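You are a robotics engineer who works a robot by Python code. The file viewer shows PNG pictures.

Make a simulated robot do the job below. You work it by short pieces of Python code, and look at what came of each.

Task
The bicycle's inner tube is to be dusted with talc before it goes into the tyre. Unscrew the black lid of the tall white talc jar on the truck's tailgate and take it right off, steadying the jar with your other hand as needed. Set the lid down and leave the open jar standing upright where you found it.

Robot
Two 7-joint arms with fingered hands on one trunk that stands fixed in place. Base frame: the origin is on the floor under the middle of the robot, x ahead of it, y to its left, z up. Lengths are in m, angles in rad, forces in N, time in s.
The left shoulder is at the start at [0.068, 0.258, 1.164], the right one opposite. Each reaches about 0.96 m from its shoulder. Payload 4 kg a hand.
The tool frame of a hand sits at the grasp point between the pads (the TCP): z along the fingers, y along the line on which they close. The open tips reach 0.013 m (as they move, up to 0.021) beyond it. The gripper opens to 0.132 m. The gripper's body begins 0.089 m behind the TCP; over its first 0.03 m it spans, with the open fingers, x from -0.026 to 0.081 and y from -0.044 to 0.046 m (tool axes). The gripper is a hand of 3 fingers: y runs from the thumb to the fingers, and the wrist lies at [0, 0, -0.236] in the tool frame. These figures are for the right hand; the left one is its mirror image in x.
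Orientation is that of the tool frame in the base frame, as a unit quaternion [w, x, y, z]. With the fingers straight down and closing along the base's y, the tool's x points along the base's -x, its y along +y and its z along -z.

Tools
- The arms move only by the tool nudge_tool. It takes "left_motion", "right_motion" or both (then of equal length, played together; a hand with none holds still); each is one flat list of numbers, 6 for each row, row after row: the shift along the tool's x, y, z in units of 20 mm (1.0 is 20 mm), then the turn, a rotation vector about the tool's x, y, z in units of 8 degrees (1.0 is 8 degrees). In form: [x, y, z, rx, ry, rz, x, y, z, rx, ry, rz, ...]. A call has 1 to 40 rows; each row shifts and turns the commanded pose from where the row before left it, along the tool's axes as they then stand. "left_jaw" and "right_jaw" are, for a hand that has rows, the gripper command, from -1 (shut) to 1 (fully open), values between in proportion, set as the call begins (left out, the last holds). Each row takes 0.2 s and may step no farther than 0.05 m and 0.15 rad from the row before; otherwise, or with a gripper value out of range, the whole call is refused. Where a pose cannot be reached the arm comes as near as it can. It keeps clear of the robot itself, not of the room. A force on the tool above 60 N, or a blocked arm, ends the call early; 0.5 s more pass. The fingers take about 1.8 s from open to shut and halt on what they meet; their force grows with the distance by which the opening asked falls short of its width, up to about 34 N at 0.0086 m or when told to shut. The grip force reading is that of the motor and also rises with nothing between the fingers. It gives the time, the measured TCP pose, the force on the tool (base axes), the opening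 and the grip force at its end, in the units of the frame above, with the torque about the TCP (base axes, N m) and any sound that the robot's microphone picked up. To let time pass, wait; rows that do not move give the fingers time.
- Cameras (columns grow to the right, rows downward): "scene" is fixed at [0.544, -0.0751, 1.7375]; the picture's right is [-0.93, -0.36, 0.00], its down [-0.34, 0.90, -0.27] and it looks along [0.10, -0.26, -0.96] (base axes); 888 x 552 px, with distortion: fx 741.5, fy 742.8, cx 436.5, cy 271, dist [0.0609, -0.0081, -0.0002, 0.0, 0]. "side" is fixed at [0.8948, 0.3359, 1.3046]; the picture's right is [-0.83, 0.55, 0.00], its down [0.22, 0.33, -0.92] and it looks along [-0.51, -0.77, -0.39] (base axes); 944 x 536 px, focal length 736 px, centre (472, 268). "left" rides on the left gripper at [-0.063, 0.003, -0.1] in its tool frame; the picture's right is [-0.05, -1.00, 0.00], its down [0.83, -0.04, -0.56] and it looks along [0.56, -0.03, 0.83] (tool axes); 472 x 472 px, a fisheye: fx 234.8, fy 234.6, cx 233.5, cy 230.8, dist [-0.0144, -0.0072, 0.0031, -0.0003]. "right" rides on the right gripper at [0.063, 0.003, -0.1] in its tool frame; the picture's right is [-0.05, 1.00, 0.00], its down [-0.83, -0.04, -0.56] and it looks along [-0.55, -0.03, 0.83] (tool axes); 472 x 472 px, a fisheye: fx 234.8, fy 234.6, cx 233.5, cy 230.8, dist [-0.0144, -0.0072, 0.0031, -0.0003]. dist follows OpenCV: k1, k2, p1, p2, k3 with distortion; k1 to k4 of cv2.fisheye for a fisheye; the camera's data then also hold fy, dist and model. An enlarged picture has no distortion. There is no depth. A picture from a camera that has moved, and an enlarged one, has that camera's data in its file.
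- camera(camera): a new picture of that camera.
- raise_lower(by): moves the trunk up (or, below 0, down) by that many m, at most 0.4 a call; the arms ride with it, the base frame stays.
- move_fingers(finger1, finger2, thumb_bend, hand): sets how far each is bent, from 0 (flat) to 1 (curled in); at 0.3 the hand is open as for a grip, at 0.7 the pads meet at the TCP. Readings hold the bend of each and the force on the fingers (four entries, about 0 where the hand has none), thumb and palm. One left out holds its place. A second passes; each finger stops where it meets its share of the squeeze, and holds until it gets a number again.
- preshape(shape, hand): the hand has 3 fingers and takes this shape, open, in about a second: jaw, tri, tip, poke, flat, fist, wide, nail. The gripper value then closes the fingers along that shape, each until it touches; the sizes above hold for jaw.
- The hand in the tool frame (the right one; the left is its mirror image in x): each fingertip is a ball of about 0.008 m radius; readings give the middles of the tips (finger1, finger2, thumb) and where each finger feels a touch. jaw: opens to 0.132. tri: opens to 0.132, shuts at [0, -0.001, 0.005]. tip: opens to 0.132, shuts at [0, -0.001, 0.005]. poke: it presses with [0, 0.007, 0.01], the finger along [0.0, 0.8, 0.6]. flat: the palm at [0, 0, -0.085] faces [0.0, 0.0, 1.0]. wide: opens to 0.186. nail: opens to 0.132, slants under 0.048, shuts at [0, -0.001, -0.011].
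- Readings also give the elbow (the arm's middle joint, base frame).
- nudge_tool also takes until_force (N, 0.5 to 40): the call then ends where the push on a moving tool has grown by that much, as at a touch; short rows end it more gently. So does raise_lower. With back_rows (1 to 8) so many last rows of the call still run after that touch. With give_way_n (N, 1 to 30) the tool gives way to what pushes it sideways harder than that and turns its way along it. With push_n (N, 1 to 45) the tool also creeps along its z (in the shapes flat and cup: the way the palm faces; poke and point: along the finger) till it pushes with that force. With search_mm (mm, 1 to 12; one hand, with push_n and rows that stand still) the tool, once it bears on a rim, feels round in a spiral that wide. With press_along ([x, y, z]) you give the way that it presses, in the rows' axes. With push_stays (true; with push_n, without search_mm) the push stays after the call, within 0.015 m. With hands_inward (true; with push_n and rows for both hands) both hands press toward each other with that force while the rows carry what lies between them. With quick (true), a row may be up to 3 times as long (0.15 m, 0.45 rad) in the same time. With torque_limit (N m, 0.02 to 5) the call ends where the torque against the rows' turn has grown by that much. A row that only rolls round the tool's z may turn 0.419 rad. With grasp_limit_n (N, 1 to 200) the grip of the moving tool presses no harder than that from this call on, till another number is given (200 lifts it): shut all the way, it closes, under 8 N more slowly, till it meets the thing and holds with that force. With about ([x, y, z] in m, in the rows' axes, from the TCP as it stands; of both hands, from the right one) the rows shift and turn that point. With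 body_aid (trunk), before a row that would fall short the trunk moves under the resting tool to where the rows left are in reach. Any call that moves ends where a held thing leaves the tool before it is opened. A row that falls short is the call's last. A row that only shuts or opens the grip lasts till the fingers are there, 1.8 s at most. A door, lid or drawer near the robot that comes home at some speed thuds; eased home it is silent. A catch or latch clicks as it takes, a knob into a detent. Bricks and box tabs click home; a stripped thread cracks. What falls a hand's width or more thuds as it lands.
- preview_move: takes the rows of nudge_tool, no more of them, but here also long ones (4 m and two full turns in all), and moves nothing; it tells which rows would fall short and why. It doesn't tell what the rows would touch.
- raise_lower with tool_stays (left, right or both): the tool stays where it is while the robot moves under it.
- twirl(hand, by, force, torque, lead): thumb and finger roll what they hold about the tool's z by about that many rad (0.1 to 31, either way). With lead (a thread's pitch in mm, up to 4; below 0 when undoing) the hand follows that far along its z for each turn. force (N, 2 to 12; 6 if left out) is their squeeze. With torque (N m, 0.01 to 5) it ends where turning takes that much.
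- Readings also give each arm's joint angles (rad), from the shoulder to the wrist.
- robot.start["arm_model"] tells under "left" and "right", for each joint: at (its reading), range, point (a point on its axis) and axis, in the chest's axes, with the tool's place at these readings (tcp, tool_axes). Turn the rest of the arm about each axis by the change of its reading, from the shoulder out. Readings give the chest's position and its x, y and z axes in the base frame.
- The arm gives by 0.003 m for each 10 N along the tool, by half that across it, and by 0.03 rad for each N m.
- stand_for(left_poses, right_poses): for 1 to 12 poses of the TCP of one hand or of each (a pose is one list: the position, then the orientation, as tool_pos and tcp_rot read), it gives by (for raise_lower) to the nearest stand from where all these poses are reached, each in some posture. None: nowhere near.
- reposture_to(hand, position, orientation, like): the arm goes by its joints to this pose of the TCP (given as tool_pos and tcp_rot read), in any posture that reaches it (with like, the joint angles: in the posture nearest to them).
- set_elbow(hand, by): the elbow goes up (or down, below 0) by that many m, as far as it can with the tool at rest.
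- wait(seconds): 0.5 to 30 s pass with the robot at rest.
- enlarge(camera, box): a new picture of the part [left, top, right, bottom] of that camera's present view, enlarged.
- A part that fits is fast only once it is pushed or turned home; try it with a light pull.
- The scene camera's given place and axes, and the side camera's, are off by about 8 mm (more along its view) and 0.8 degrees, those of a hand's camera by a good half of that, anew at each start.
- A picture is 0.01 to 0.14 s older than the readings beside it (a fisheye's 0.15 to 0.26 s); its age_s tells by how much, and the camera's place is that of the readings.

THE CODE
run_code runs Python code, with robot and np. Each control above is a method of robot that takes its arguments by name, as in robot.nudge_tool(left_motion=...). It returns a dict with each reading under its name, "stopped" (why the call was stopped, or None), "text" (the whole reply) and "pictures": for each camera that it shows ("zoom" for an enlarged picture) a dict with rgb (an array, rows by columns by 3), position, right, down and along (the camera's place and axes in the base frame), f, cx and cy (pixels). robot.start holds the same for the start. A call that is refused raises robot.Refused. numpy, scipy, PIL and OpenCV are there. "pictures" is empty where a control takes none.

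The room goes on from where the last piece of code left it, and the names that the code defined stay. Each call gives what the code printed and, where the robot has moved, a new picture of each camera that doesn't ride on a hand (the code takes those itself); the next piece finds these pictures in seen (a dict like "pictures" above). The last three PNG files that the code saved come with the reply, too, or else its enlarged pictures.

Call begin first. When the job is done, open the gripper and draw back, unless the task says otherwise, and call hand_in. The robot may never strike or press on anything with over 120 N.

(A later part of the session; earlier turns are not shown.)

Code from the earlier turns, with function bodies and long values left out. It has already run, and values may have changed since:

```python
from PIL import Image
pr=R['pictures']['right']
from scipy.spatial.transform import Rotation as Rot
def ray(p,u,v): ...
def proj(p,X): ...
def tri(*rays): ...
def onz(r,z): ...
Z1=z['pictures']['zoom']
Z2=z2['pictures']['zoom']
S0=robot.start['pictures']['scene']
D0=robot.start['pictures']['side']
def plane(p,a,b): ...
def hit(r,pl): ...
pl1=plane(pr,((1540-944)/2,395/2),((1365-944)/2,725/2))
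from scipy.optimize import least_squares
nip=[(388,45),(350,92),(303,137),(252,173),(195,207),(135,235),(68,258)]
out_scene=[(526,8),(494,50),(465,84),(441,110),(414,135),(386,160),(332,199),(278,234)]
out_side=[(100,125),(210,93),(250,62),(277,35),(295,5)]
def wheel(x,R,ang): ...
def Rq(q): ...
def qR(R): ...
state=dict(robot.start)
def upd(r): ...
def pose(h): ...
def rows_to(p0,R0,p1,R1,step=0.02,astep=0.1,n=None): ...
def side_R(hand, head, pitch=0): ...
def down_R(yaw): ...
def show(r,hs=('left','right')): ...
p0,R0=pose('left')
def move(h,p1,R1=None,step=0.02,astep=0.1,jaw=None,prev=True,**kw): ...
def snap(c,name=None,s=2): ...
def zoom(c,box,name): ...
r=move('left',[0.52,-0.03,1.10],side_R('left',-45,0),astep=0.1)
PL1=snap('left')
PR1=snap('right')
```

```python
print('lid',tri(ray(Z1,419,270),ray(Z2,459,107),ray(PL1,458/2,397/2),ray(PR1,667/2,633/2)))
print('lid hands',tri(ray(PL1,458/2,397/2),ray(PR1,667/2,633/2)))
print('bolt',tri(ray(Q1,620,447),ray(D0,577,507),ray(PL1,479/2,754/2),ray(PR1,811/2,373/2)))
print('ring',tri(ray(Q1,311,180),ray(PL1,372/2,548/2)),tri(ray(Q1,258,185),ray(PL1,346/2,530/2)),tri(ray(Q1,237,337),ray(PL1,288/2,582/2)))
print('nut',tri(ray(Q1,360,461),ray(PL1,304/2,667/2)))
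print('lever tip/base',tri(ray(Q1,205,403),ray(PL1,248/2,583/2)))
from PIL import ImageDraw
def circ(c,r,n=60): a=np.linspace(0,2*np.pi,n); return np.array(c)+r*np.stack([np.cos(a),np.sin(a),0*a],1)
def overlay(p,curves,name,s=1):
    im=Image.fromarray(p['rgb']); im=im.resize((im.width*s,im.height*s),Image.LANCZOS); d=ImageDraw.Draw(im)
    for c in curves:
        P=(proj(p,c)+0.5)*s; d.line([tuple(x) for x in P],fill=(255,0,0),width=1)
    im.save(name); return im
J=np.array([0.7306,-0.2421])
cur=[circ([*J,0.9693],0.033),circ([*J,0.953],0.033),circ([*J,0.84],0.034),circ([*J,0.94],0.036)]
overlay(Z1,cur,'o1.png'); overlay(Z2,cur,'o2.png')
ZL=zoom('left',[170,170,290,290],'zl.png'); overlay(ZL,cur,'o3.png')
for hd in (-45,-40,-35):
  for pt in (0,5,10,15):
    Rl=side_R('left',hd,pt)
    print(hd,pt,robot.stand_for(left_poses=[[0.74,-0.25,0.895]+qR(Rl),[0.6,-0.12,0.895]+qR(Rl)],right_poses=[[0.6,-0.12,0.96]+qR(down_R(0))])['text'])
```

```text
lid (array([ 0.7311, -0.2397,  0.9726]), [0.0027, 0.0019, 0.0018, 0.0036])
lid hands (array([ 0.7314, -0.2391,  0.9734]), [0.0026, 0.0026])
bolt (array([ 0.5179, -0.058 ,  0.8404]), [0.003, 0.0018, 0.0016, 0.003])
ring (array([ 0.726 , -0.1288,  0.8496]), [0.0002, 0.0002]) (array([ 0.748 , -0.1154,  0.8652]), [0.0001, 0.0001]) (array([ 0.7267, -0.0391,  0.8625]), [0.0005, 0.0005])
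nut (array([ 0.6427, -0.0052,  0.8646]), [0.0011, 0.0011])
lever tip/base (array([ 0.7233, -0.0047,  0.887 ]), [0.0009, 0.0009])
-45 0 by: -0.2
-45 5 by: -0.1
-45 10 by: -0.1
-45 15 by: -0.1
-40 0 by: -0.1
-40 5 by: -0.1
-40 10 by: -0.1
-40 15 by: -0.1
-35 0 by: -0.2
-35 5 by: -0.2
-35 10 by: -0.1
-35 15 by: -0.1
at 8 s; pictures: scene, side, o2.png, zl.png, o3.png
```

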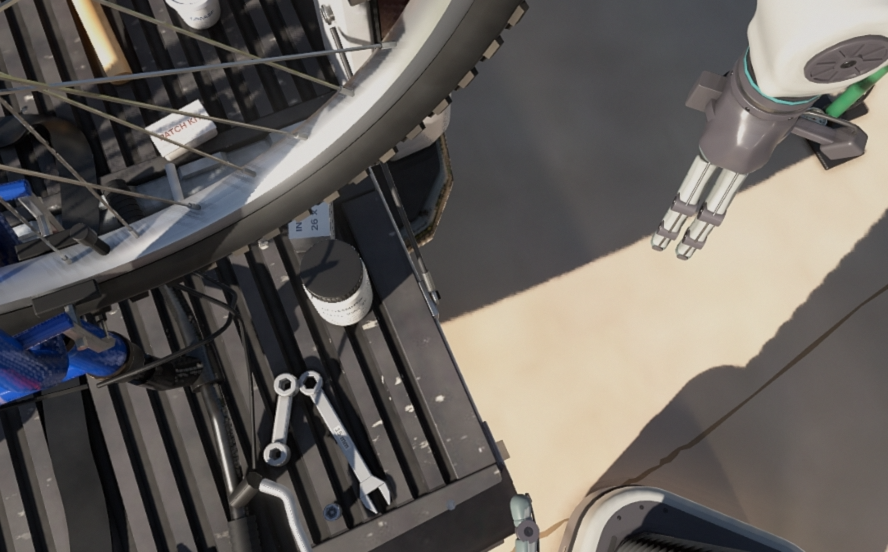

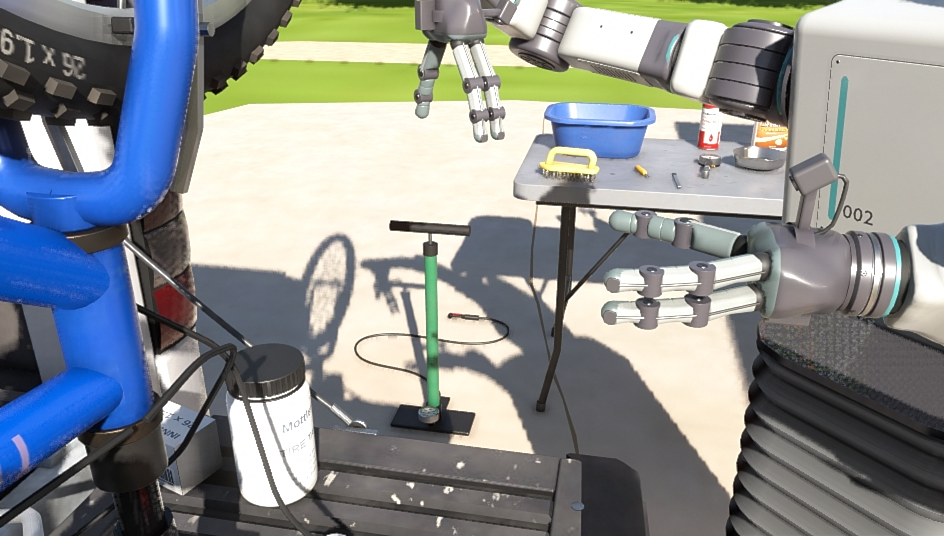

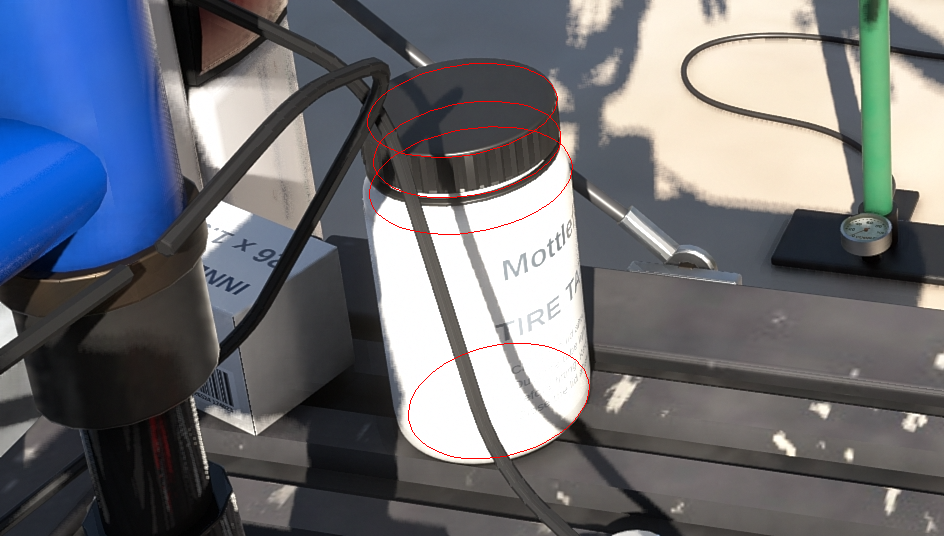

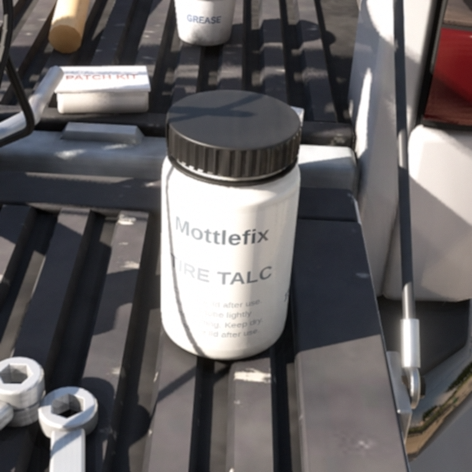

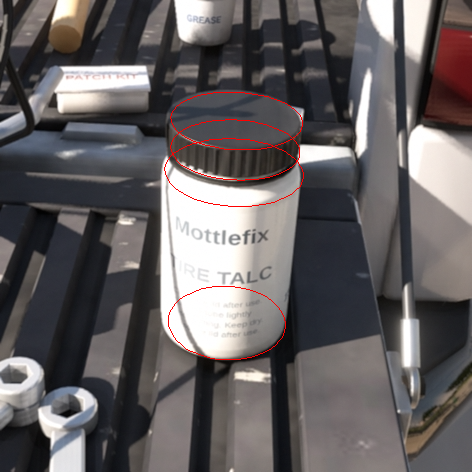

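```python
r=upd(robot.raise_lower(by=-0.13)); print(r['text'])
J=np.array([0.7315,-0.2405])
RL=side_R('left',-43,8); aL=RL.apply([0,0,1]); fh=np.array([aL[0],aL[1],0]); fh/=np.linalg.norm(fh)
G=np.array([*J,0.898])+0.008*fh
pre=G-0.12*fh+[0,0,0.015]
p0,R0=pose('left')
rows=rows_to(p0,R0,pre,RL)+rows_to(pre,RL,G,RL)+rows_to(G,RL,G-0.19*fh,RL)
print(G,pre,robot.preview_move(left_motion=rows)['text'])
```

```text
t: 10.4
left_tool_pos: [0.5204, -0.0298, 0.9682]
left_tcp_rot: [0.653, 0.272, 0.654, -0.268]
left_ft_force: [-0.3, -0.4, 0.8]
left_torque: [0.03, 0.06, 0.02]
left_opening: 0.1319
left_gripper_force: 0.1
left_shape: jaw
left_bend: [0.3, 0.3, 0.3]
left_finger forces: [0.0, 0.0, 0.1, 0.2, 0.0, 0.0]
left_fingertips: [[-0.0116, 0.0741, 0.0043], [0.0121, 0.0741, 0.0049], [0.0009, -0.0746, 0.0046]]
left_joint angles: [0.375, 0.056, -0.288, 2.524, -2.538, 0.997, -1.874]
left_elbow: [0.1638, 0.2671, 0.6725]
right_tool_pos: [0.446, -0.4196, 0.9404]
right_tcp_rot: [-0.057, -0.001, 0.998, 0.0]
right_ft_force: [-0.2, -0.5, -0.8]
right_torque: [0.03, 0.01, -0.01]
right_opening: 0.132
right_gripper_force: 0.1
right_shape: jaw
right_bend: [0.3, 0.3, 0.3]
right_finger forces: [0.0, 0.1, 0.1, 0.0, 0.0, 0.0]
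right_fingertips: [[0.0122, 0.074, 0.0047], [-0.0115, 0.0741, 0.0045], [-0.0006, -0.0748, 0.0043]]
right_joint angles: [2.96, 1.51, -2.185, 1.937, -1.321, 2.021, 2.033]
right_elbow: [0.1701, -0.5967, 1.0401]
trunk travel left (down, up): [-0.075, 0.386]
chest position: [0.0972, -0.0029, 1.0257]
chest axes: [[0.928, 0.0009, -0.3726], [0.0, 1.0, 0.0025], [0.3726, -0.0023, 0.928]]
the right hand was carried 0.028 m aside
[ 0.7374 -0.246   0.898 ] [ 0.6496 -0.1641  0.913 ] every row is in reach
left fingertips at the last pose, as now bent (base frame): [[0.654, -0.067, 0.908], [0.652, -0.065, 0.884], [0.551, -0.174, 0.898]]
at 10 s; pictures: scene, side
```

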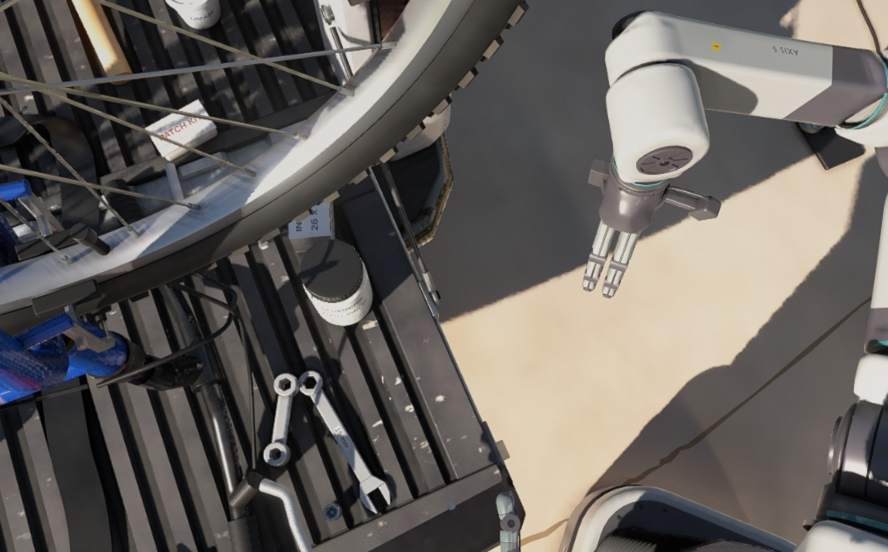

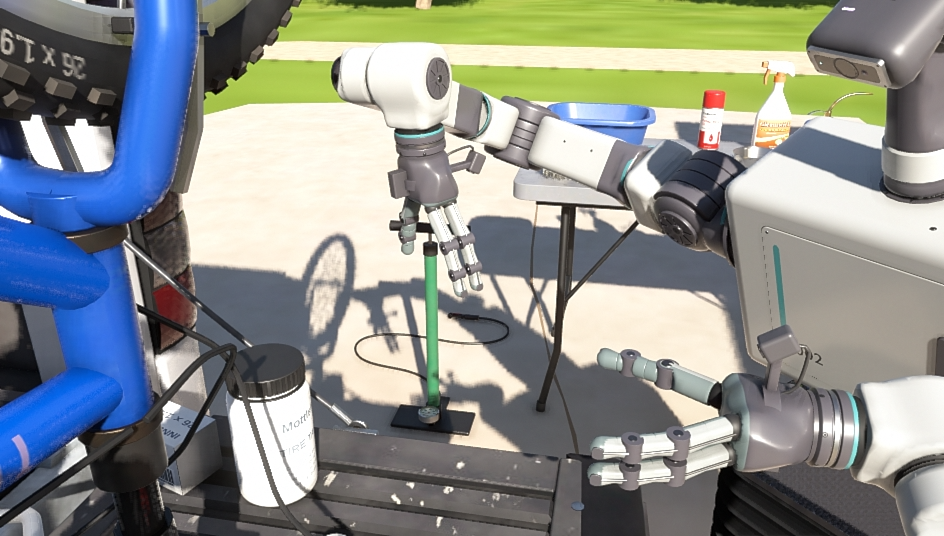

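```python
AM=robot.start['arm_model']
def fk(h,q,chest=None):
    m=AM[h]; cp=np.array(state['chest position']); ca=np.array(state['chest axes']).T
    if chest is not None: cp,ca=chest
    Rr=np.eye(3); t=np.zeros(3); P=[];A=[]
    for i in range(7):
        p=np.array(m['point'][i]); a=np.array(m['axis'][i]); a=a/np.linalg.norm(a)
        P.append(Rr@p+t); A.append(Rr@a)
        Ri=Rot.from_rotvec(a*(q[i]-m['at'][i])).as_matrix()
        t=Rr@(p-Ri@p)+t; Rr=Rr@Ri
    tcp=Rr@np.array(m['tcp'])+t; T=Rr@np.array(m['tool_axes']).T
    return np.array(P)@ca.T+cp,np.array(A)@ca.T,ca@tcp+cp,ca@T
def fore_end(P,A):
    return P[4]+A[4]*((P[5]-P[4])@A[4])
for h in ('left','right'):
    P,A,tcp,T=fk(h,state[h+'_joint angles']); print(h,tcp,pose(h)[0],'\n',P,'\n',A,'\nforearm end',fore_end(P,A))
def ik(h,p,R,q0,ez=None):
    lo,hi=np.array(AM[h]['range']).T
    def res(q):
        P,A,tcp,T=fk(h,q)
        r=list((tcp-p)*10)+list(Rot.from_matrix(R.as_matrix().T@T).as_rotvec()*2)+list(1e-3*(q-q0))
        if ez is not None: r.append(P[3][2]-ez)
        return r
    s=least_squares(res,np.clip(q0,lo+1e-3,hi-1e-3),bounds=(lo,hi)); return s.x,np.linalg.norm(s.fun[:6])
for name,tg in (('G',G),('back',G-0.19*fh)):
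  for q0 in (np.array([0.99,0.846,-0.878,2.0,-2.6,0.632,-0.679]),np.array([0.99,0.846,-0.878,2.0,0.3,-0.632,2.4])):
    for ez in (0.75,0.85,0.95,1.05):
        q,e=ik('left',tg,RL,q0,ez); P,A,_,_=fk('left',q)
        print(name,ez,round(e,3),q.round(2),'elb',P[3].round(3),'fe',fore_end(P,A).round(3),'wr',P[5].round(3))
```

```text
left [ 0.5136 -0.0285  0.9732] [ 0.5204 -0.0298  0.9682] 
 [[0.1293 0.1835 1.0132]
 [0.1293 0.257  1.0133]
 [0.1291 0.2629 0.9115]
 [0.1588 0.2676 0.6736]
 [0.2498 0.2362 0.7506]
 [0.3467 0.1388 0.9731]
 [0.3856 0.0998 0.9731]] 
 [[ 0.0003 -1.     -0.001 ]
 [ 1.      0.0003 -0.0022]
 [ 0.0022 -0.0571  0.9984]
 [-0.2839 -0.9573 -0.0541]
 [-0.5571  0.2106 -0.8033]
 [ 0.6768  0.6758 -0.292 ]
 [-0.7066  0.7077 -0.0002]] 
forearm end [0.3908 0.1828 0.954 ]
right [ 0.4416 -0.4174  0.9437] [ 0.446  -0.4196  0.9404] 
 [[ 0.1294 -0.1858  1.0129]
 [ 0.1294 -0.2593  1.0128]
 [ 0.1327 -0.3609  1.0179]
 [ 0.1695 -0.5967  1.0421]
 [ 0.2819 -0.5774  1.0888]
 [ 0.4678 -0.4169  1.1786]
 [ 0.4616 -0.4171  1.124 ]] 
 [[ 0.0003 -1.     -0.001 ]
 [ 0.8479  0.0008 -0.5302]
 [ 0.0326 -0.9982  0.0506]
 [-0.388   0.0342  0.921 ]
 [ 0.8484  0.4037  0.3424]
 [-0.4449  0.8943  0.0479]
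 [-0.1109 -0.0019 -0.9938]] 
forearm end [ 0.4968 -0.4751  1.1755]
G 0.75 0.0 [ 0.88 -0.38 -0.4   1.47 -2.84  0.7  -1.95] elb [0.304 0.12  0.754] fe [ 0.605 -0.04   0.907] wr [ 0.566 -0.086  0.931]
G 0.85 0.0 [ 1.4   0.08 -1.02  1.48 -2.86  0.63 -0.96] elb [0.429 0.256 0.85 ] fe [ 0.607 -0.051  0.968] wr [ 0.566 -0.086  0.931]
G 0.95 0.036 [ 1.69  0.15 -1.32  1.47 -2.86  0.6  -0.56] elb [0.46  0.277 0.934] fe [ 0.599 -0.065  0.989] wr [ 0.569 -0.085  0.935]
G 1.05 0.074 [ 1.95  0.13 -1.6   1.47 -2.86  0.59 -0.22] elb [0.47  0.272 1.013] fe [ 0.587 -0.083  1.003] wr [ 0.569 -0.086  0.941]
G 0.75 0.0 [ 0.89 -0.35 -0.74  1.52 -0.05 -0.7   1.73] elb [0.303 0.121 0.753] fe [ 0.521 -0.132  0.92 ] wr [ 0.566 -0.086  0.931]
G 0.85 0.0 [ 1.43  0.09 -1.37  1.5  -0.14 -0.63  2.77] elb [0.429 0.257 0.85 ] fe [ 0.544 -0.098  0.871] wr [ 0.566 -0.086  0.931]
G 0.95 0.015 [ 1.59  0.13 -1.54  1.5  -0.16 -0.62  3.  ] elb [0.449 0.271 0.895] fe [ 0.554 -0.086  0.869] wr [ 0.567 -0.086  0.933]
G 1.05 0.04 [ 1.61  0.14 -1.55  1.5  -0.13 -0.62  3.  ] elb [0.451 0.272 0.901] fe [ 0.554 -0.086  0.872] wr [ 0.567 -0.086  0.936]
back 0.75 0.0 [ 0.94  0.36 -0.75  2.18 -2.85  0.87 -1.16] elb [0.321 0.358 0.75 ] fe [0.471 0.084 0.957] wr [0.427 0.043 0.931]
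back 0.85 0.038 [ 1.23  0.52 -0.99  2.18 -2.86  0.85 -0.82] elb [0.373 0.403 0.825] fe [0.468 0.076 0.979] wr [0.43  0.046 0.935]
back 0.95 0.084 [ 1.52  0.59 -1.22  2.18 -2.86  0.85 -0.55] elb [0.406 0.422 0.9  ] fe [0.463 0.065 0.996] wr [0.433 0.047 0.941]
back 1.05 0.129 [ 1.82  0.6  -1.47  2.18 -2.86  0.85 -0.29] elb [0.426 0.422 0.98 ] fe [0.455 0.05  1.01 ] wr [0.433 0.045 0.949]
back 0.75 0.0 [ 0.97  0.38 -1.14  2.2  -0.18 -0.87  2.42] elb [0.321 0.358 0.75 ] fe [0.393 0.016 0.882] wr [0.427 0.043 0.931]
back 0.85 0.0 [ 1.37  0.56 -1.48  2.19 -0.26 -0.86  2.9 ] elb [0.387 0.41  0.85 ] fe [0.41  0.038 0.868] wr [0.427 0.043 0.931]
back 0.95 0.018 [ 1.49  0.58 -1.58  2.19 -0.26 -0.87  3.  ] elb [0.4   0.417 0.881] fe [0.415 0.043 0.869] wr [0.428 0.043 0.933]
back 1.05 0.042 [ 1.52  0.58 -1.59  2.19 -0.24 -0.87  3.  ] elb [0.402 0.418 0.887] fe [0.415 0.044 0.872] wr [0.428 0.044 0.936]
at 10 s; pictures: none, as the robot has not moved
```

```python
for name,tg in (('G',G),('back',G-0.19*fh),('now',np.array([0.55,-0.07,0.98]))):
  for q0 in (np.array([1.9,0.5,-1.6,1.8,2.7,0.632,0.0]),):
    for ez in (0.95,1.05,1.15,1.25):
        q,e=ik('left',tg,RL,q0,ez); P,A,_,_=fk('left',q)
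        print(name,ez,round(e,3),q.round(2),'elb',P[3].round(3),'fe',fore_end(P,A).round(3),'wr',P[5].round(3))
for hd,pt in ((-43,15),(-43,20),(-50,10),(-55,10),(-35,10)):
  for name,tg in (('G',G),('back',G-0.19*fh)):
    for ez in (0.85,0.95):
        q,e=ik('left',tg,side_R('left',hd,pt),np.array([0.99,0.846,-0.878,2.0,-2.6,0.632,-0.679]),ez); P,A,_,_=fk('left',q)
        print(hd,pt,name,ez,round(e,3),q.round(2),'elb',P[3].round(3),'fe',fore_end(P,A).round(3),'wr',P[5].round(3))
```

```text
G 0.95 0.328 [ 2.2   0.04 -2.01  1.54  2.86  0.65  0.69] elb [0.462 0.241 1.085] fe [ 0.555 -0.093  0.945] wr [ 0.586 -0.066  0.895]
G 1.05 0.304 [ 2.43 -0.13 -2.26  1.54  2.86  0.68  1.07] elb [0.435 0.19  1.149] fe [ 0.55  -0.099  0.941] wr [ 0.592 -0.061  0.909]
G 1.15 0.295 [ 2.59 -0.31 -2.46  1.54  2.86  0.71  1.4 ] elb [0.398 0.135 1.184] fe [ 0.547 -0.1    0.935] wr [ 0.596 -0.059  0.923]
G 1.25 0.295 [ 2.65 -0.39 -2.54  1.54  2.86  0.71  1.54] elb [0.38  0.111 1.193] fe [ 0.546 -0.1    0.933] wr [ 0.596 -0.059  0.93 ]
back 0.95 0.334 [ 2.14  0.51 -1.93  2.24  2.86  0.94  0.4 ] elb [0.437 0.397 1.061] fe [0.419 0.042 0.947] wr [0.437 0.058 0.886]
back 1.05 0.315 [ 2.35  0.41 -2.1   2.24  2.86  0.97  0.62] elb [0.432 0.366 1.125] fe [0.416 0.038 0.947] wr [0.443 0.064 0.894]
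back 1.15 0.305 [ 2.54  0.27 -2.25  2.25  2.86  1.01  0.85] elb [0.418 0.324 1.183] fe [0.413 0.035 0.945] wr [0.448 0.068 0.902]
back 1.25 0.304 [ 2.69  0.13 -2.36  2.25  2.86  1.04  1.06] elb [0.396 0.277 1.225] fe [0.411 0.034 0.942] wr [0.453 0.072 0.91 ]
now 0.95 0.402 [ 2.97  0.33 -2.37  2.48  2.86  0.94  1.13] elb [0.321 0.345 1.281] fe [0.369 0.089 1.013] wr [0.415 0.126 0.984]
now 1.05 0.402 [ 2.97  0.32 -2.37  2.48  2.86  0.94  1.13] elb [0.321 0.344 1.282] fe [0.369 0.089 1.012] wr [0.415 0.126 0.984]
now 1.15 0.402 [ 2.97  0.32 -2.37  2.48  2.86  0.94  1.13] elb [0.321 0.342 1.282] fe [0.369 0.089 1.012] wr [0.414 0.125 0.983]
now 1.25 0.401 [ 2.97  0.31 -2.37  2.48  2.86  0.95  1.13] elb [0.321 0.341 1.282] fe [0.369 0.088 1.011] wr [0.414 0.125 0.983]
-43 15 G 0.85 0.0 [ 1.39  0.03 -0.94  1.44 -2.73  0.76 -1.14] elb [0.428 0.242 0.85 ] fe [ 0.616 -0.052  0.985] wr [ 0.57  -0.09   0.959]
-43 15 G 0.95 0.0 [ 1.74  0.13 -1.33  1.43 -2.67  0.66 -0.69] elb [0.464 0.271 0.95 ] fe [ 0.608 -0.069  1.008] wr [ 0.57  -0.09   0.959]
-43 15 back 0.85 0.0 [ 1.34  0.51 -1.02  2.16 -2.74  0.97 -0.82] elb [0.393 0.398 0.85 ] fe [0.472 0.066 1.002] wr [0.432 0.039 0.959]
-43 15 back 0.95 0.0 [ 1.71  0.58 -1.35  2.16 -2.75  0.91 -0.47] elb [0.424 0.416 0.95 ] fe [0.463 0.051 1.015] wr [0.431 0.039 0.959]
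-43 20 G 0.85 0.0 [ 1.39 -0.02 -0.88  1.41 -2.68  0.86 -1.24] elb [0.427 0.228 0.85 ] fe [ 0.622 -0.054  0.999] wr [ 0.575 -0.094  0.979]
-43 20 G 0.95 0.0 [ 1.74  0.11 -1.29  1.39 -2.53  0.72 -0.84] elb [0.464 0.264 0.95 ] fe [ 0.619 -0.069  1.02 ] wr [ 0.575 -0.094  0.979]
-43 20 back 0.85 0.0 [ 1.35  0.47 -0.98  2.13 -2.64  1.06 -0.9 ] elb [0.399 0.387 0.85 ] fe [0.481 0.063 1.017] wr [0.436 0.035 0.979]
-43 20 back 0.95 0.0 [ 1.71  0.56 -1.3   2.12 -2.61  0.96 -0.58] elb [0.427 0.41  0.95 ] fe [0.474 0.048 1.03 ] wr [0.436 0.035 0.979]
-50 10 G 0.85 0.0 [ 1.4   0.09 -0.98  1.39 -2.53  0.53 -1.3 ] elb [0.429 0.261 0.85 ] fe [ 0.638 -0.03   0.956] wr [ 0.588 -0.068  0.939]
-50 10 G 0.95 0.0 [ 1.74  0.18 -1.38  1.41 -2.64  0.44 -0.72] elb [0.463 0.288 0.95 ] fe [ 0.626 -0.046  0.987] wr [ 0.588 -0.068  0.939]
-50 10 back 0.85 0.0 [ 1.31  0.58 -1.03  2.13 -2.67  0.71 -0.9 ] elb [0.379 0.422 0.85 ] fe [0.493 0.089 0.979] wr [0.449 0.062 0.939]
-50 10 back 0.95 0.0 [ 1.71  0.65 -1.38  2.15 -2.81  0.68 -0.46] elb [0.412 0.438 0.95 ] fe [0.477 0.073 0.997] wr [0.449 0.062 0.939]
-55 10 G 0.85 0.0 [ 1.4   0.1  -0.99  1.33 -2.25  0.47 -1.58] elb [0.429 0.264 0.85 ] fe [ 0.657 -0.018  0.939] wr [ 0.604 -0.055  0.939]
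-55 10 G 0.95 0.0 [ 1.74  0.19 -1.4   1.34 -2.35  0.3  -1.01] elb [0.463 0.292 0.95 ] fe [ 0.653 -0.029  0.973] wr [ 0.604 -0.055  0.939]
-55 10 back 0.85 0.0 [ 1.3   0.6  -1.02  2.07 -2.49  0.6  -1.09] elb [0.375 0.428 0.85 ] fe [0.515 0.103 0.969] wr [0.465 0.074 0.939]
-55 10 back 0.95 0.0 [ 1.7   0.68 -1.38  2.11 -2.69  0.53 -0.59] elb [0.406 0.446 0.95 ] fe [0.5   0.087 0.992] wr [0.465 0.074 0.939]
-35 10 G 0.85 0.118 [ 1.71  0.09 -1.31  1.47 -2.86  0.79 -0.53] elb [0.462 0.259 0.94 ] fe [ 0.584 -0.088  1.007] wr [ 0.554 -0.107  0.952]
-35 10 G 0.95 0.069 [ 1.92  0.08 -1.54  1.47 -2.86  0.8  -0.24] elb [0.47  0.254 1.003] fe [ 0.569 -0.107  1.01 ] wr [ 0.55  -0.112  0.948]
-35 10 back 0.85 0.162 [ 1.53  0.51 -1.19  2.19 -2.86  1.07 -0.54] elb [0.417 0.398 0.897] fe [0.449 0.044 1.013] wr [0.418 0.025 0.959]
-35 10 back 0.95 0.13 [ 1.89  0.5  -1.5   2.19 -2.86  1.09 -0.19] elb [0.442 0.393 0.997] fe [0.432 0.02  1.019] wr [0.412 0.018 0.957]
at 10 s; pictures: none, as the robot has not moved
```

```python
RL=side_R('left',-46,12); aL=RL.apply([0,0,1]); fh=np.array([aL[0],aL[1],0]); fh/=np.linalg.norm(fh)
G=np.array([*J,0.895])+0.003*fh
def links(h):
    P,A,tcp,T=fk(h,state[h+'_joint angles']); print(h,'elb',P[3].round(3),'fe',fore_end(P,A).round(3),'wr',P[5].round(3))
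r=move('left',G-0.20*fh+[0,0,0.06],RL)
r=upd(robot.set_elbow(hand='left',by=0.93-state['left_elbow'][2])); print(r['text']); links('left')
```

```text
left at [ 0.5958 -0.0988  0.954 ] err [ 0.0011 -0.     -0.001 ] ang 0.0111 F [0.6, -0.4, 0.0] stop None elbow [0.2588, 0.204, 0.7006] q [0.672, -0.122, -0.375, 2.231, -2.714, 1.229, -1.803]
t: 14.3
left_tool_pos: [0.5963, -0.0984, 0.9538]
left_tcp_rot: [0.578, 0.301, 0.715, -0.251]
left_ft_force: [-0.2, -0.2, 1.2]
left_torque: [0.0, -0.01, -0.01]
left_opening: 0.1319
left_gripper_force: 0.0
left_shape: jaw
left_bend: [0.3, 0.3, 0.3]
left_finger forces: [0.0, 0.0, 0.1, 0.0, 0.1, 0.0]
left_fingertips: [[-0.0116, 0.0741, 0.0043], [0.0121, 0.0741, 0.0049], [0.0009, -0.0746, 0.0046]]
left_joint angles: [1.611, 0.641, -1.119, 2.21, -2.595, 0.874, -0.677]
left_elbow: [0.4118, 0.4372, 0.9287]
right_tool_pos: [0.4487, -0.4182, 0.9361]
right_tcp_rot: [-0.06, -0.001, 0.998, 0.0]
right_ft_force: [-0.2, -0.6, 0.4]
right_torque: [-0.01, 0.02, -0.01]
right_opening: 0.132
right_gripper_force: 0.1
right_shape: jaw
right_bend: [0.3, 0.3, 0.3]
right_finger forces: [0.1, 0.1, 0.1, 0.0, 0.0, 0.0]
right_fingertips: [[0.0122, 0.074, 0.0047], [-0.0115, 0.0741, 0.0045], [-0.0006, -0.0748, 0.0043]]
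right_joint angles: [2.957, 1.511, -2.183, 1.937, -1.323, 2.021, 2.032]
right_elbow: [0.1713, -0.5966, 1.0386]
trunk travel left (down, up): [-0.075, 0.386]
chest position: [0.1, -0.0006, 1.0253]
chest axes: [[0.9267, 0.0006, -0.3759], [-0.0001, 1.0, 0.0014], [0.3759, -0.0012, 0.9267]]
left elb [0.409 0.44  0.929] fe [0.468 0.093 1.055] wr [0.431 0.072 1.006]
at 14 s; pictures: scene, side
```

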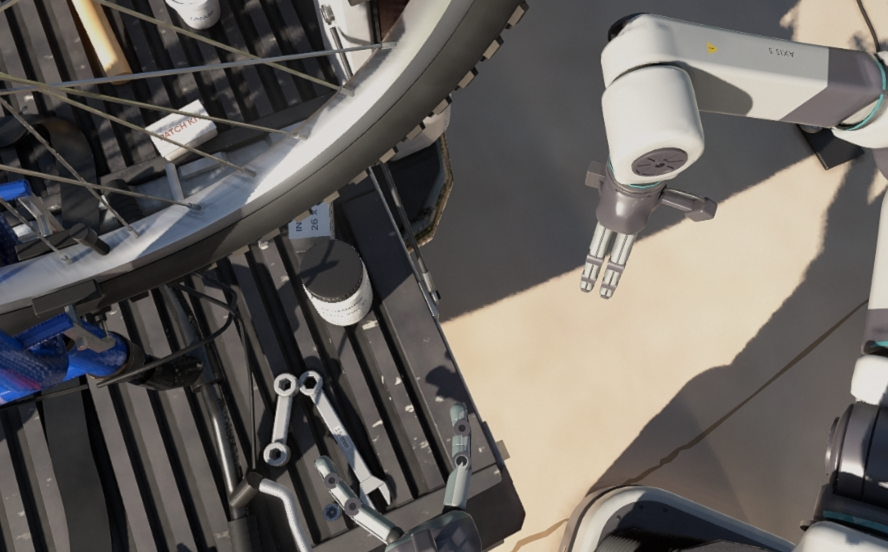

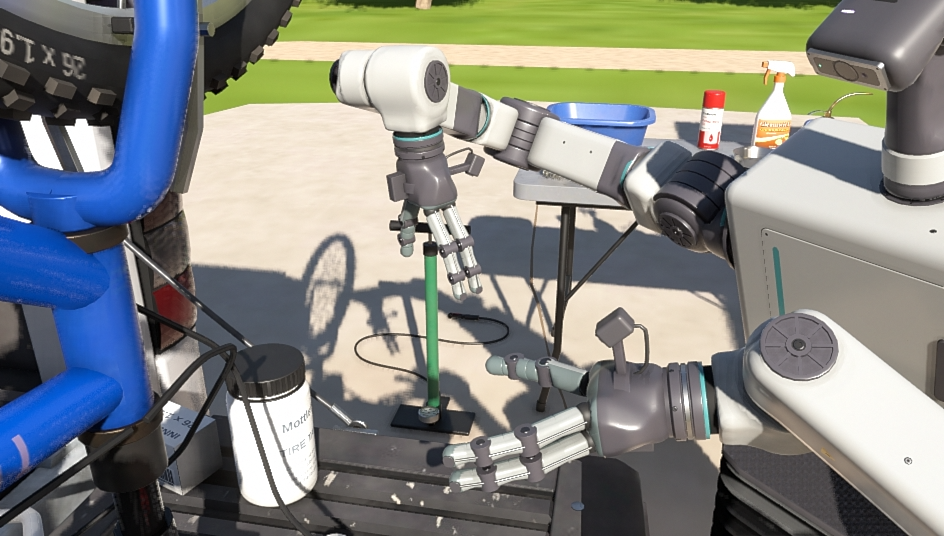

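```python
r=move('left',G-0.10*fh+[0,0,0.012],RL,step=0.012); links('left')
PL2=snap('left')
W=np.array([*J,0])-0.18*fh
print('W',W)
for zz in (0.962,1.03):
  for yaw in (-90,0,90):
    for ez in (1.0,1.1,1.2):
        q,e=ik('right',W+[0,0,zz],down_R(yaw),np.array([2.2,0.6,-1.5,1.5,-1.5,1.9,2.0-abs(np.radians(yaw))]),ez); P,A,_,_=fk('right',q)
        print(zz,yaw,ez,round(e,3),q.round(2),'elb',P[3].round(3),'fe',fore_end(P,A).round(3),'wr',P[5].round(3))
cur=[circ([*J,0.971],0.034),circ([*J,0.956],0.034),circ([*J,0.843],0.0365),circ([*J,0.94],0.0365)]
overlay(PL2,cur,'left.png',2)
```

```text
left at [ 0.6631 -0.1717  0.9047] err [-0.001  -0.001  -0.0023] ang 0.0053 F [-0.3, -0.1, 0.1] stop None elbow [0.4335, 0.3667, 0.9005] q [1.569, 0.408, -1.196, 1.892, -2.724, 0.756, -0.728]
left elb [0.436 0.367 0.903] fe [0.536 0.022 1.006] wr [ 0.498 -0.001  0.958]
W [ 0.6065 -0.111   0.    ]
0.962 -90 1.0 0.007 [ 2.    0.54 -1.16  1.48 -1.57  2.01 -2.19] elb [ 0.438 -0.406  1.039] fe [ 0.659 -0.149  1.198] wr [ 0.606 -0.112  1.198]
0.962 -90 1.1 0.0 [ 2.24  0.59 -1.5   1.48 -1.35  1.82 -2.21] elb [ 0.419 -0.42   1.1  ] fe [ 0.659 -0.15   1.198] wr [ 0.606 -0.111  1.198]
0.962 -90 1.2 0.0 [ 2.66  0.53 -2.09  1.51 -0.97  1.52 -2.34] elb [ 0.375 -0.406  1.2  ] fe [ 0.653 -0.156  1.198] wr [ 0.606 -0.111  1.198]
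0.962 0 1.0 0.007 [ 2.    0.54 -1.16  1.48 -1.57  2.01  2.52] elb [ 0.438 -0.406  1.039] fe [ 0.659 -0.149  1.198] wr [ 0.606 -0.112  1.198]
0.962 0 1.1 0.0 [ 2.24  0.59 -1.5   1.48 -1.35  1.82  2.5 ] elb [ 0.419 -0.42   1.1  ] fe [ 0.659 -0.15   1.198] wr [ 0.606 -0.111  1.198]
0.962 0 1.2 0.0 [ 2.66  0.53 -2.09  1.51 -0.97  1.52  2.37] elb [ 0.375 -0.406  1.2  ] fe [ 0.653 -0.156  1.198] wr [ 0.606 -0.111  1.198]
0.962 90 1.0 0.007 [ 2.    0.54 -1.16  1.48 -1.57  2.01  0.95] elb [ 0.438 -0.406  1.039] fe [ 0.659 -0.149  1.198] wr [ 0.606 -0.112  1.198]
0.962 90 1.1 0.0 [ 2.24  0.59 -1.5   1.48 -1.35  1.82  0.93] elb [ 0.419 -0.42   1.1  ] fe [ 0.659 -0.15   1.198] wr [ 0.606 -0.111  1.198]
0.962 90 1.2 0.0 [ 2.66  0.53 -2.09  1.51 -0.97  1.52  0.8 ] elb [ 0.375 -0.406  1.2  ] fe [ 0.653 -0.156  1.198] wr [ 0.606 -0.111  1.198]
1.03 -90 1.0 0.018 [ 2.21  0.52 -1.29  1.37 -1.41  2.01 -2.22] elb [ 0.43  -0.399  1.101] fe [ 0.657 -0.152  1.265] wr [ 0.606 -0.113  1.265]
1.03 -90 1.1 0.001 [ 2.22  0.51 -1.3   1.36 -1.41  2.01 -2.23] elb [ 0.429 -0.398  1.104] fe [ 0.658 -0.151  1.266] wr [ 0.606 -0.111  1.266]
1.03 -90 1.2 0.0 [ 2.64  0.52 -1.92  1.39 -1.    1.7  -2.34] elb [ 0.378 -0.401  1.2  ] fe [ 0.653 -0.156  1.266] wr [ 0.606 -0.111  1.266]
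1.03 0 1.0 0.018 [ 2.21  0.52 -1.29  1.37 -1.41  2.01  2.49] elb [ 0.43  -0.399  1.101] fe [ 0.657 -0.152  1.265] wr [ 0.605 -0.113  1.265]
1.03 0 1.1 0.001 [ 2.22  0.51 -1.3   1.36 -1.41  2.01  2.49] elb [ 0.429 -0.398  1.104] fe [ 0.658 -0.151  1.266] wr [ 0.606 -0.111  1.266]
1.03 0 1.2 0.0 [ 2.64  0.52 -1.92  1.39 -1.    1.7   2.37] elb [ 0.378 -0.401  1.2  ] fe [ 0.653 -0.156  1.266] wr [ 0.606 -0.111  1.266]
1.03 90 1.0 0.018 [ 2.21  0.52 -1.29  1.37 -1.41  2.01  0.92] elb [ 0.43  -0.399  1.101] fe [ 0.657 -0.152  1.265] wr [ 0.606 -0.113  1.265]
1.03 90 1.1 0.001 [ 2.22  0.51 -1.3   1.36 -1.41  2.01  0.92] elb [ 0.429 -0.398  1.104] fe [ 0.658 -0.151  1.266] wr [ 0.606 -0.111  1.266]
1.03 90 1.2 0.0 [ 2.64  0.52 -1.92  1.39 -1.    1.7   0.8 ] elb [ 0.378 -0.401  1.2  ] fe [ 0.653 -0.156  1.266] wr [ 0.606 -0.111  1.266]
at 17 s; pictures: scene, side, left.png
```

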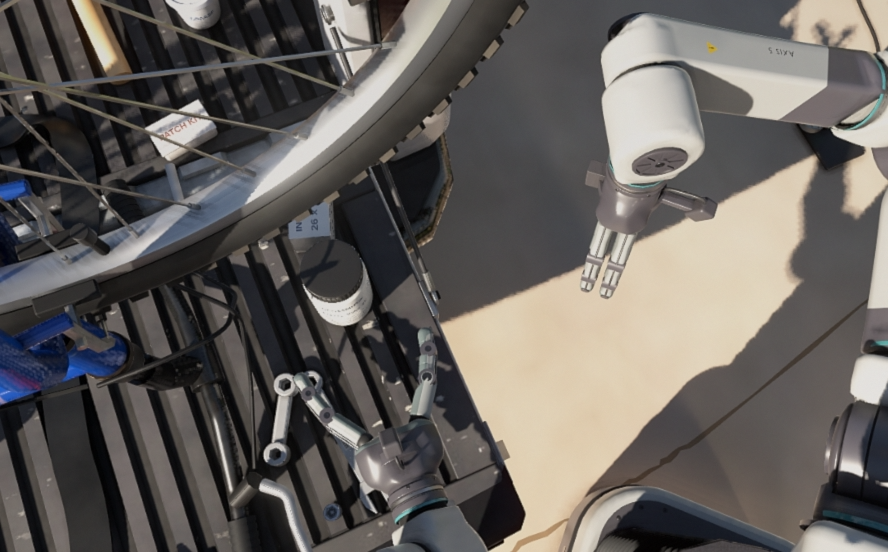

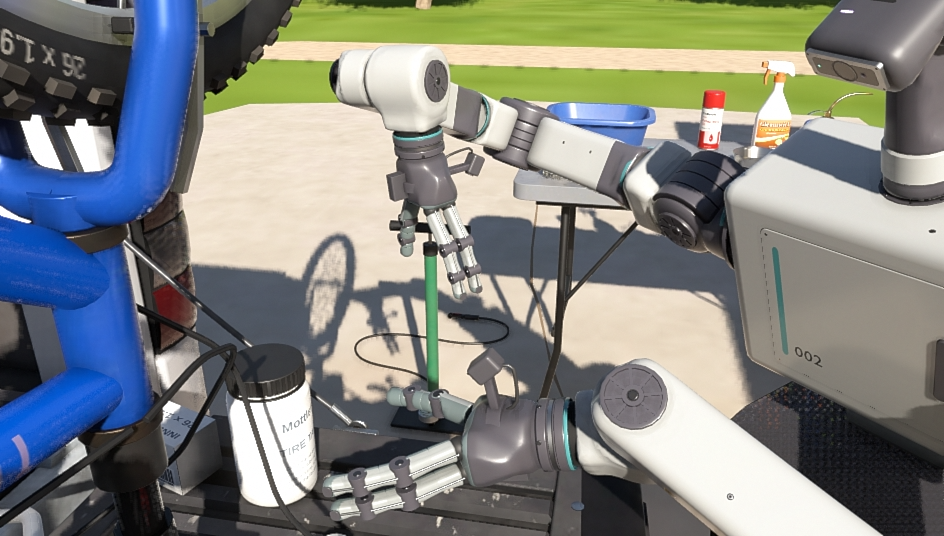

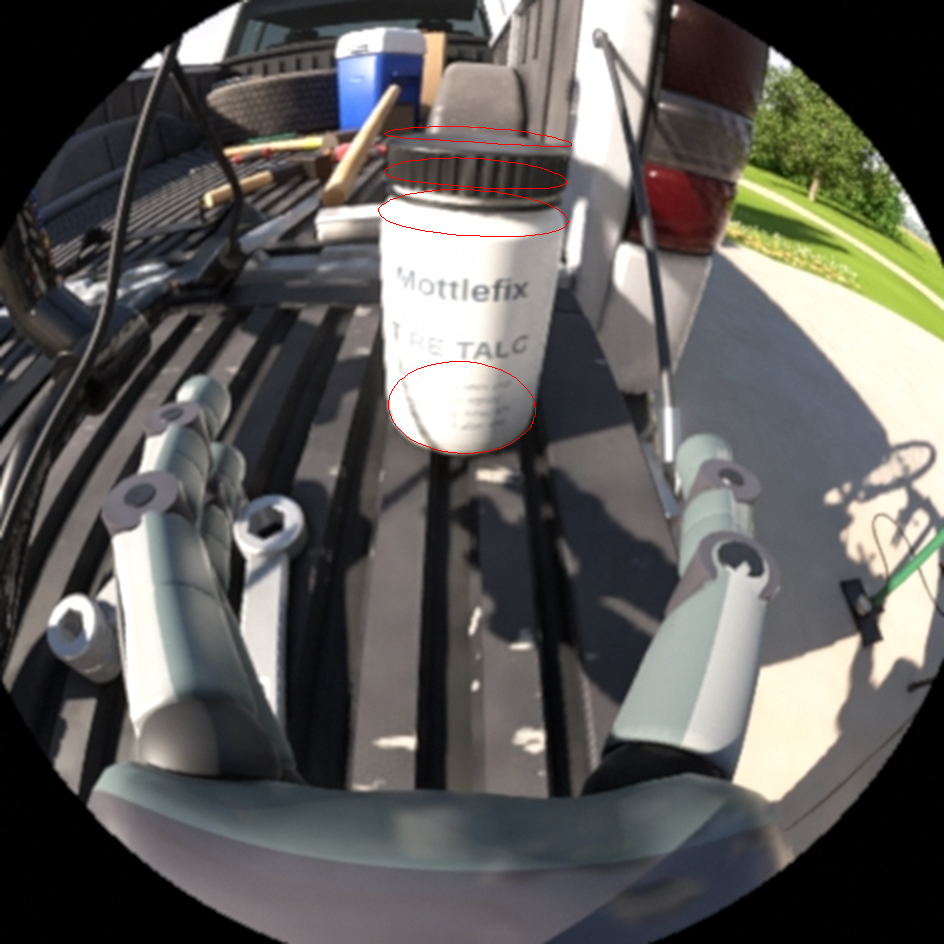

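```python
r=move('left',G-0.05*fh+[0,0,0.002],RL,step=0.008,jaw=0.68); links('left')
r=move('left',G,RL,step=0.005,until_force=4); links('left')
show(r,['left'])
PL3=snap('left')
zz1=zoom('scene',[240,200,460,400],'z1.png'); zz2=zoom('side',[150,300,450,536],'z2.png')
```

```text
left at [ 0.6993 -0.2071  0.8993] err [ 0.0004 -0.0004  0.0023] ang 0.0045 F [0.2, -0.3, 0.4] stop None elbow [0.4484, 0.3255, 0.9093] q [1.606, 0.29, -1.227, 1.698, -2.719, 0.695, -0.75]
left elb [0.451 0.327 0.91 ] fe [ 0.574 -0.015  0.999] wr [ 0.536 -0.038  0.952]
left at [ 0.7325 -0.2395  0.8952] err [-0.0011  0.0032  0.0002] ang 0.0051 F [-0.2, 0.5, -0.6] stop None elbow [0.46, 0.2882, 0.916] q [1.637, 0.173, -1.244, 1.497, -2.697, 0.616, -0.791]
left elb [0.46  0.287 0.917] fe [ 0.609 -0.047  0.993] wr [ 0.569 -0.072  0.948]
t 21.1 stopped None
left {'tool_pos': [0.7325, -0.2395, 0.8952], 'tcp_rot': [0.578, 0.305, 0.717, -0.245], 'ft_force': [-0.2, 0.5, -0.6], 'torque': [0.0, -0.02, -0.01], 'opening': 0.1105, 'gripper_force': 0.1, 'shape': 'jaw', 'bend': [0.36, 0.36, 0.37], 'finger forces': [0.1, 0.1, 0.1, 0.1, 0.1, 0.0], 'fingertips': [[-0.0116, 0.0642, 0.0049], [0.0119, 0.0632, 0.0053], [0.0001, -0.0651, 0.004]], 'joint angles': [1.637, 0.173, -1.244, 1.497, -2.697, 0.616, -0.791], 'elbow': [0.46, 0.2882, 0.916]}
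at 21 s; pictures: scene, side, left.png, z1.png, z2.png
```

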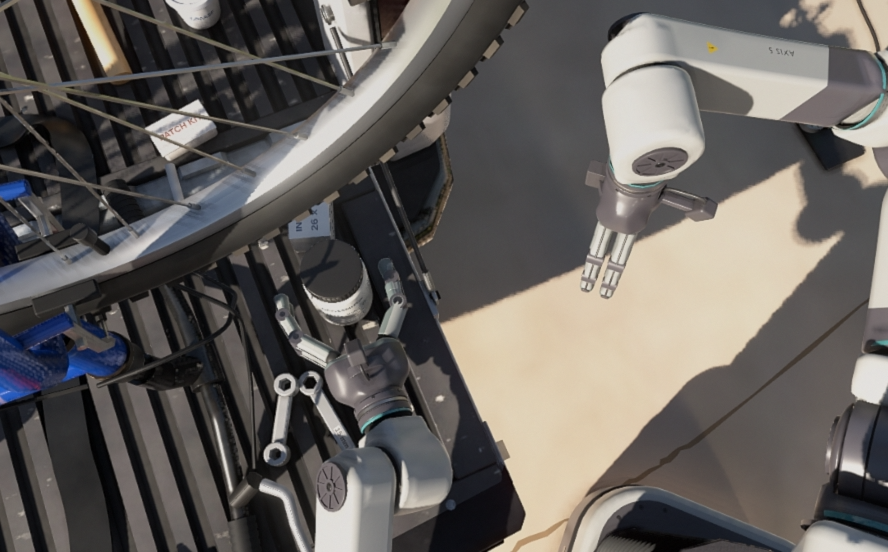

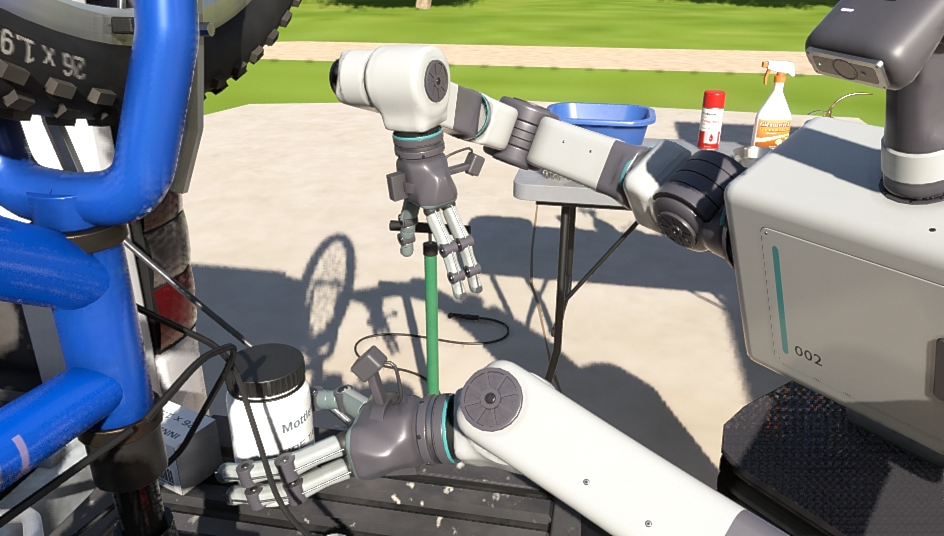

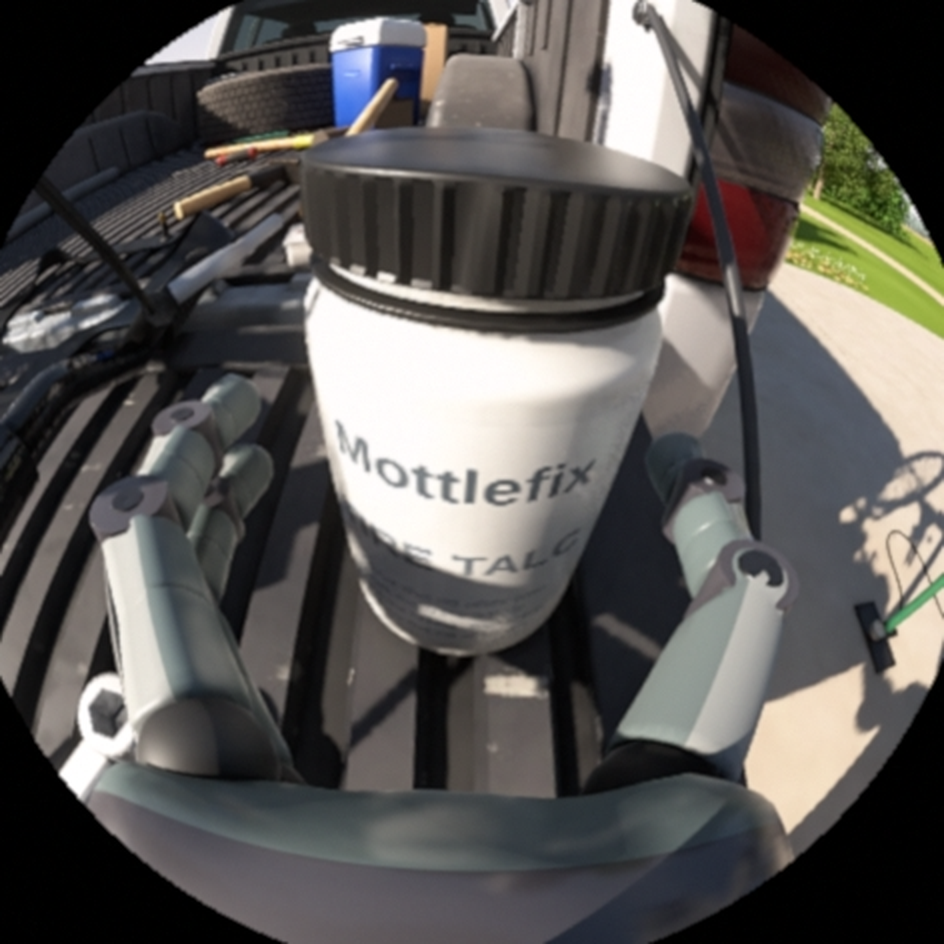

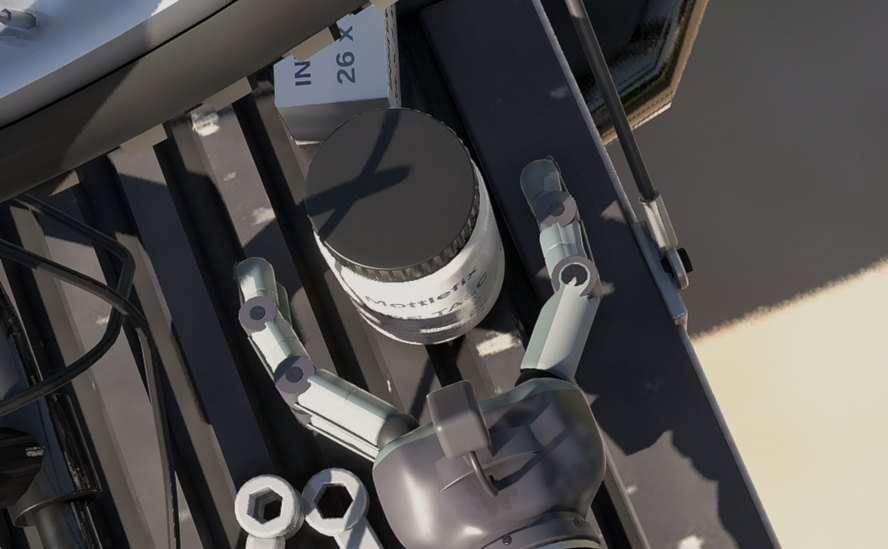

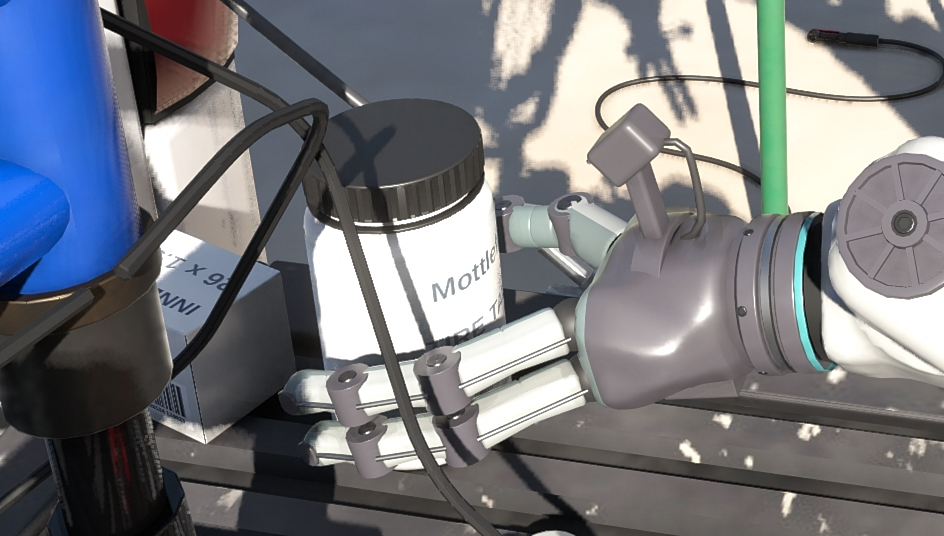

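```python
def cyl_from_edges(p,a,b,r):
    o,d1=ray(p,*a); _,d2=ray(p,*b); d1=d1[:2]/np.linalg.norm(d1[:2]); d2=d2[:2]/np.linalg.norm(d2[:2])
    m=d1+d2; m/=np.linalg.norm(m); half=np.arccos(d1@d2)/2
    return o[:2]+m*r/np.sin(half)
p,R=pose('left'); lh=np.array([-fh[1],fh[0],0])
for a,b,rr in (((300,175),(692,205),0.034),((306,335),(659,352),0.0365),((330,470),(606,495),0.0365)):
    c=cyl_from_edges(PL3,np.array(a)/2,np.array(b)/2,rr); d=np.array([*c,0])-p; print(c,'fwd',d@fh,'left',d@lh)
tips=p+R.apply(np.array(state['left_fingertips'])); print(tips); print(proj(zz1,tips),proj(zz2,tips),proj(PL3,tips)*2)
print(proj(zz1,[[*J,0.969],[*J,0.895]]))
```

```text
[ 0.7326 -0.2423] fwd 0.002118341274537537 left -0.001839682215690098
[ 0.734  -0.2431] fwd 0.0035858664178711123 left -0.001442766755495289
[ 0.7338 -0.2423] fwd 0.0029154546895889693 left -0.0010421357892285588
[[ 0.7837 -0.2002  0.9056]
 [ 0.7798 -0.1975  0.8825]
 [ 0.6883 -0.2875  0.8942]]
[[253.7451 273.5211]
 [270.3121 295.0082]
 [545.0264 172.8501]] [[313.3634 380.8276]
 [333.611  430.5598]
 [471.7634 220.8599]] [[229.3133 386.8574]
 [248.1989 459.7593]
 [697.1462 447.5291]]
[[385.463  188.0797]
 [409.6288 236.1959]]
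at 21 s; pictures: none, as the robot has not moved
```

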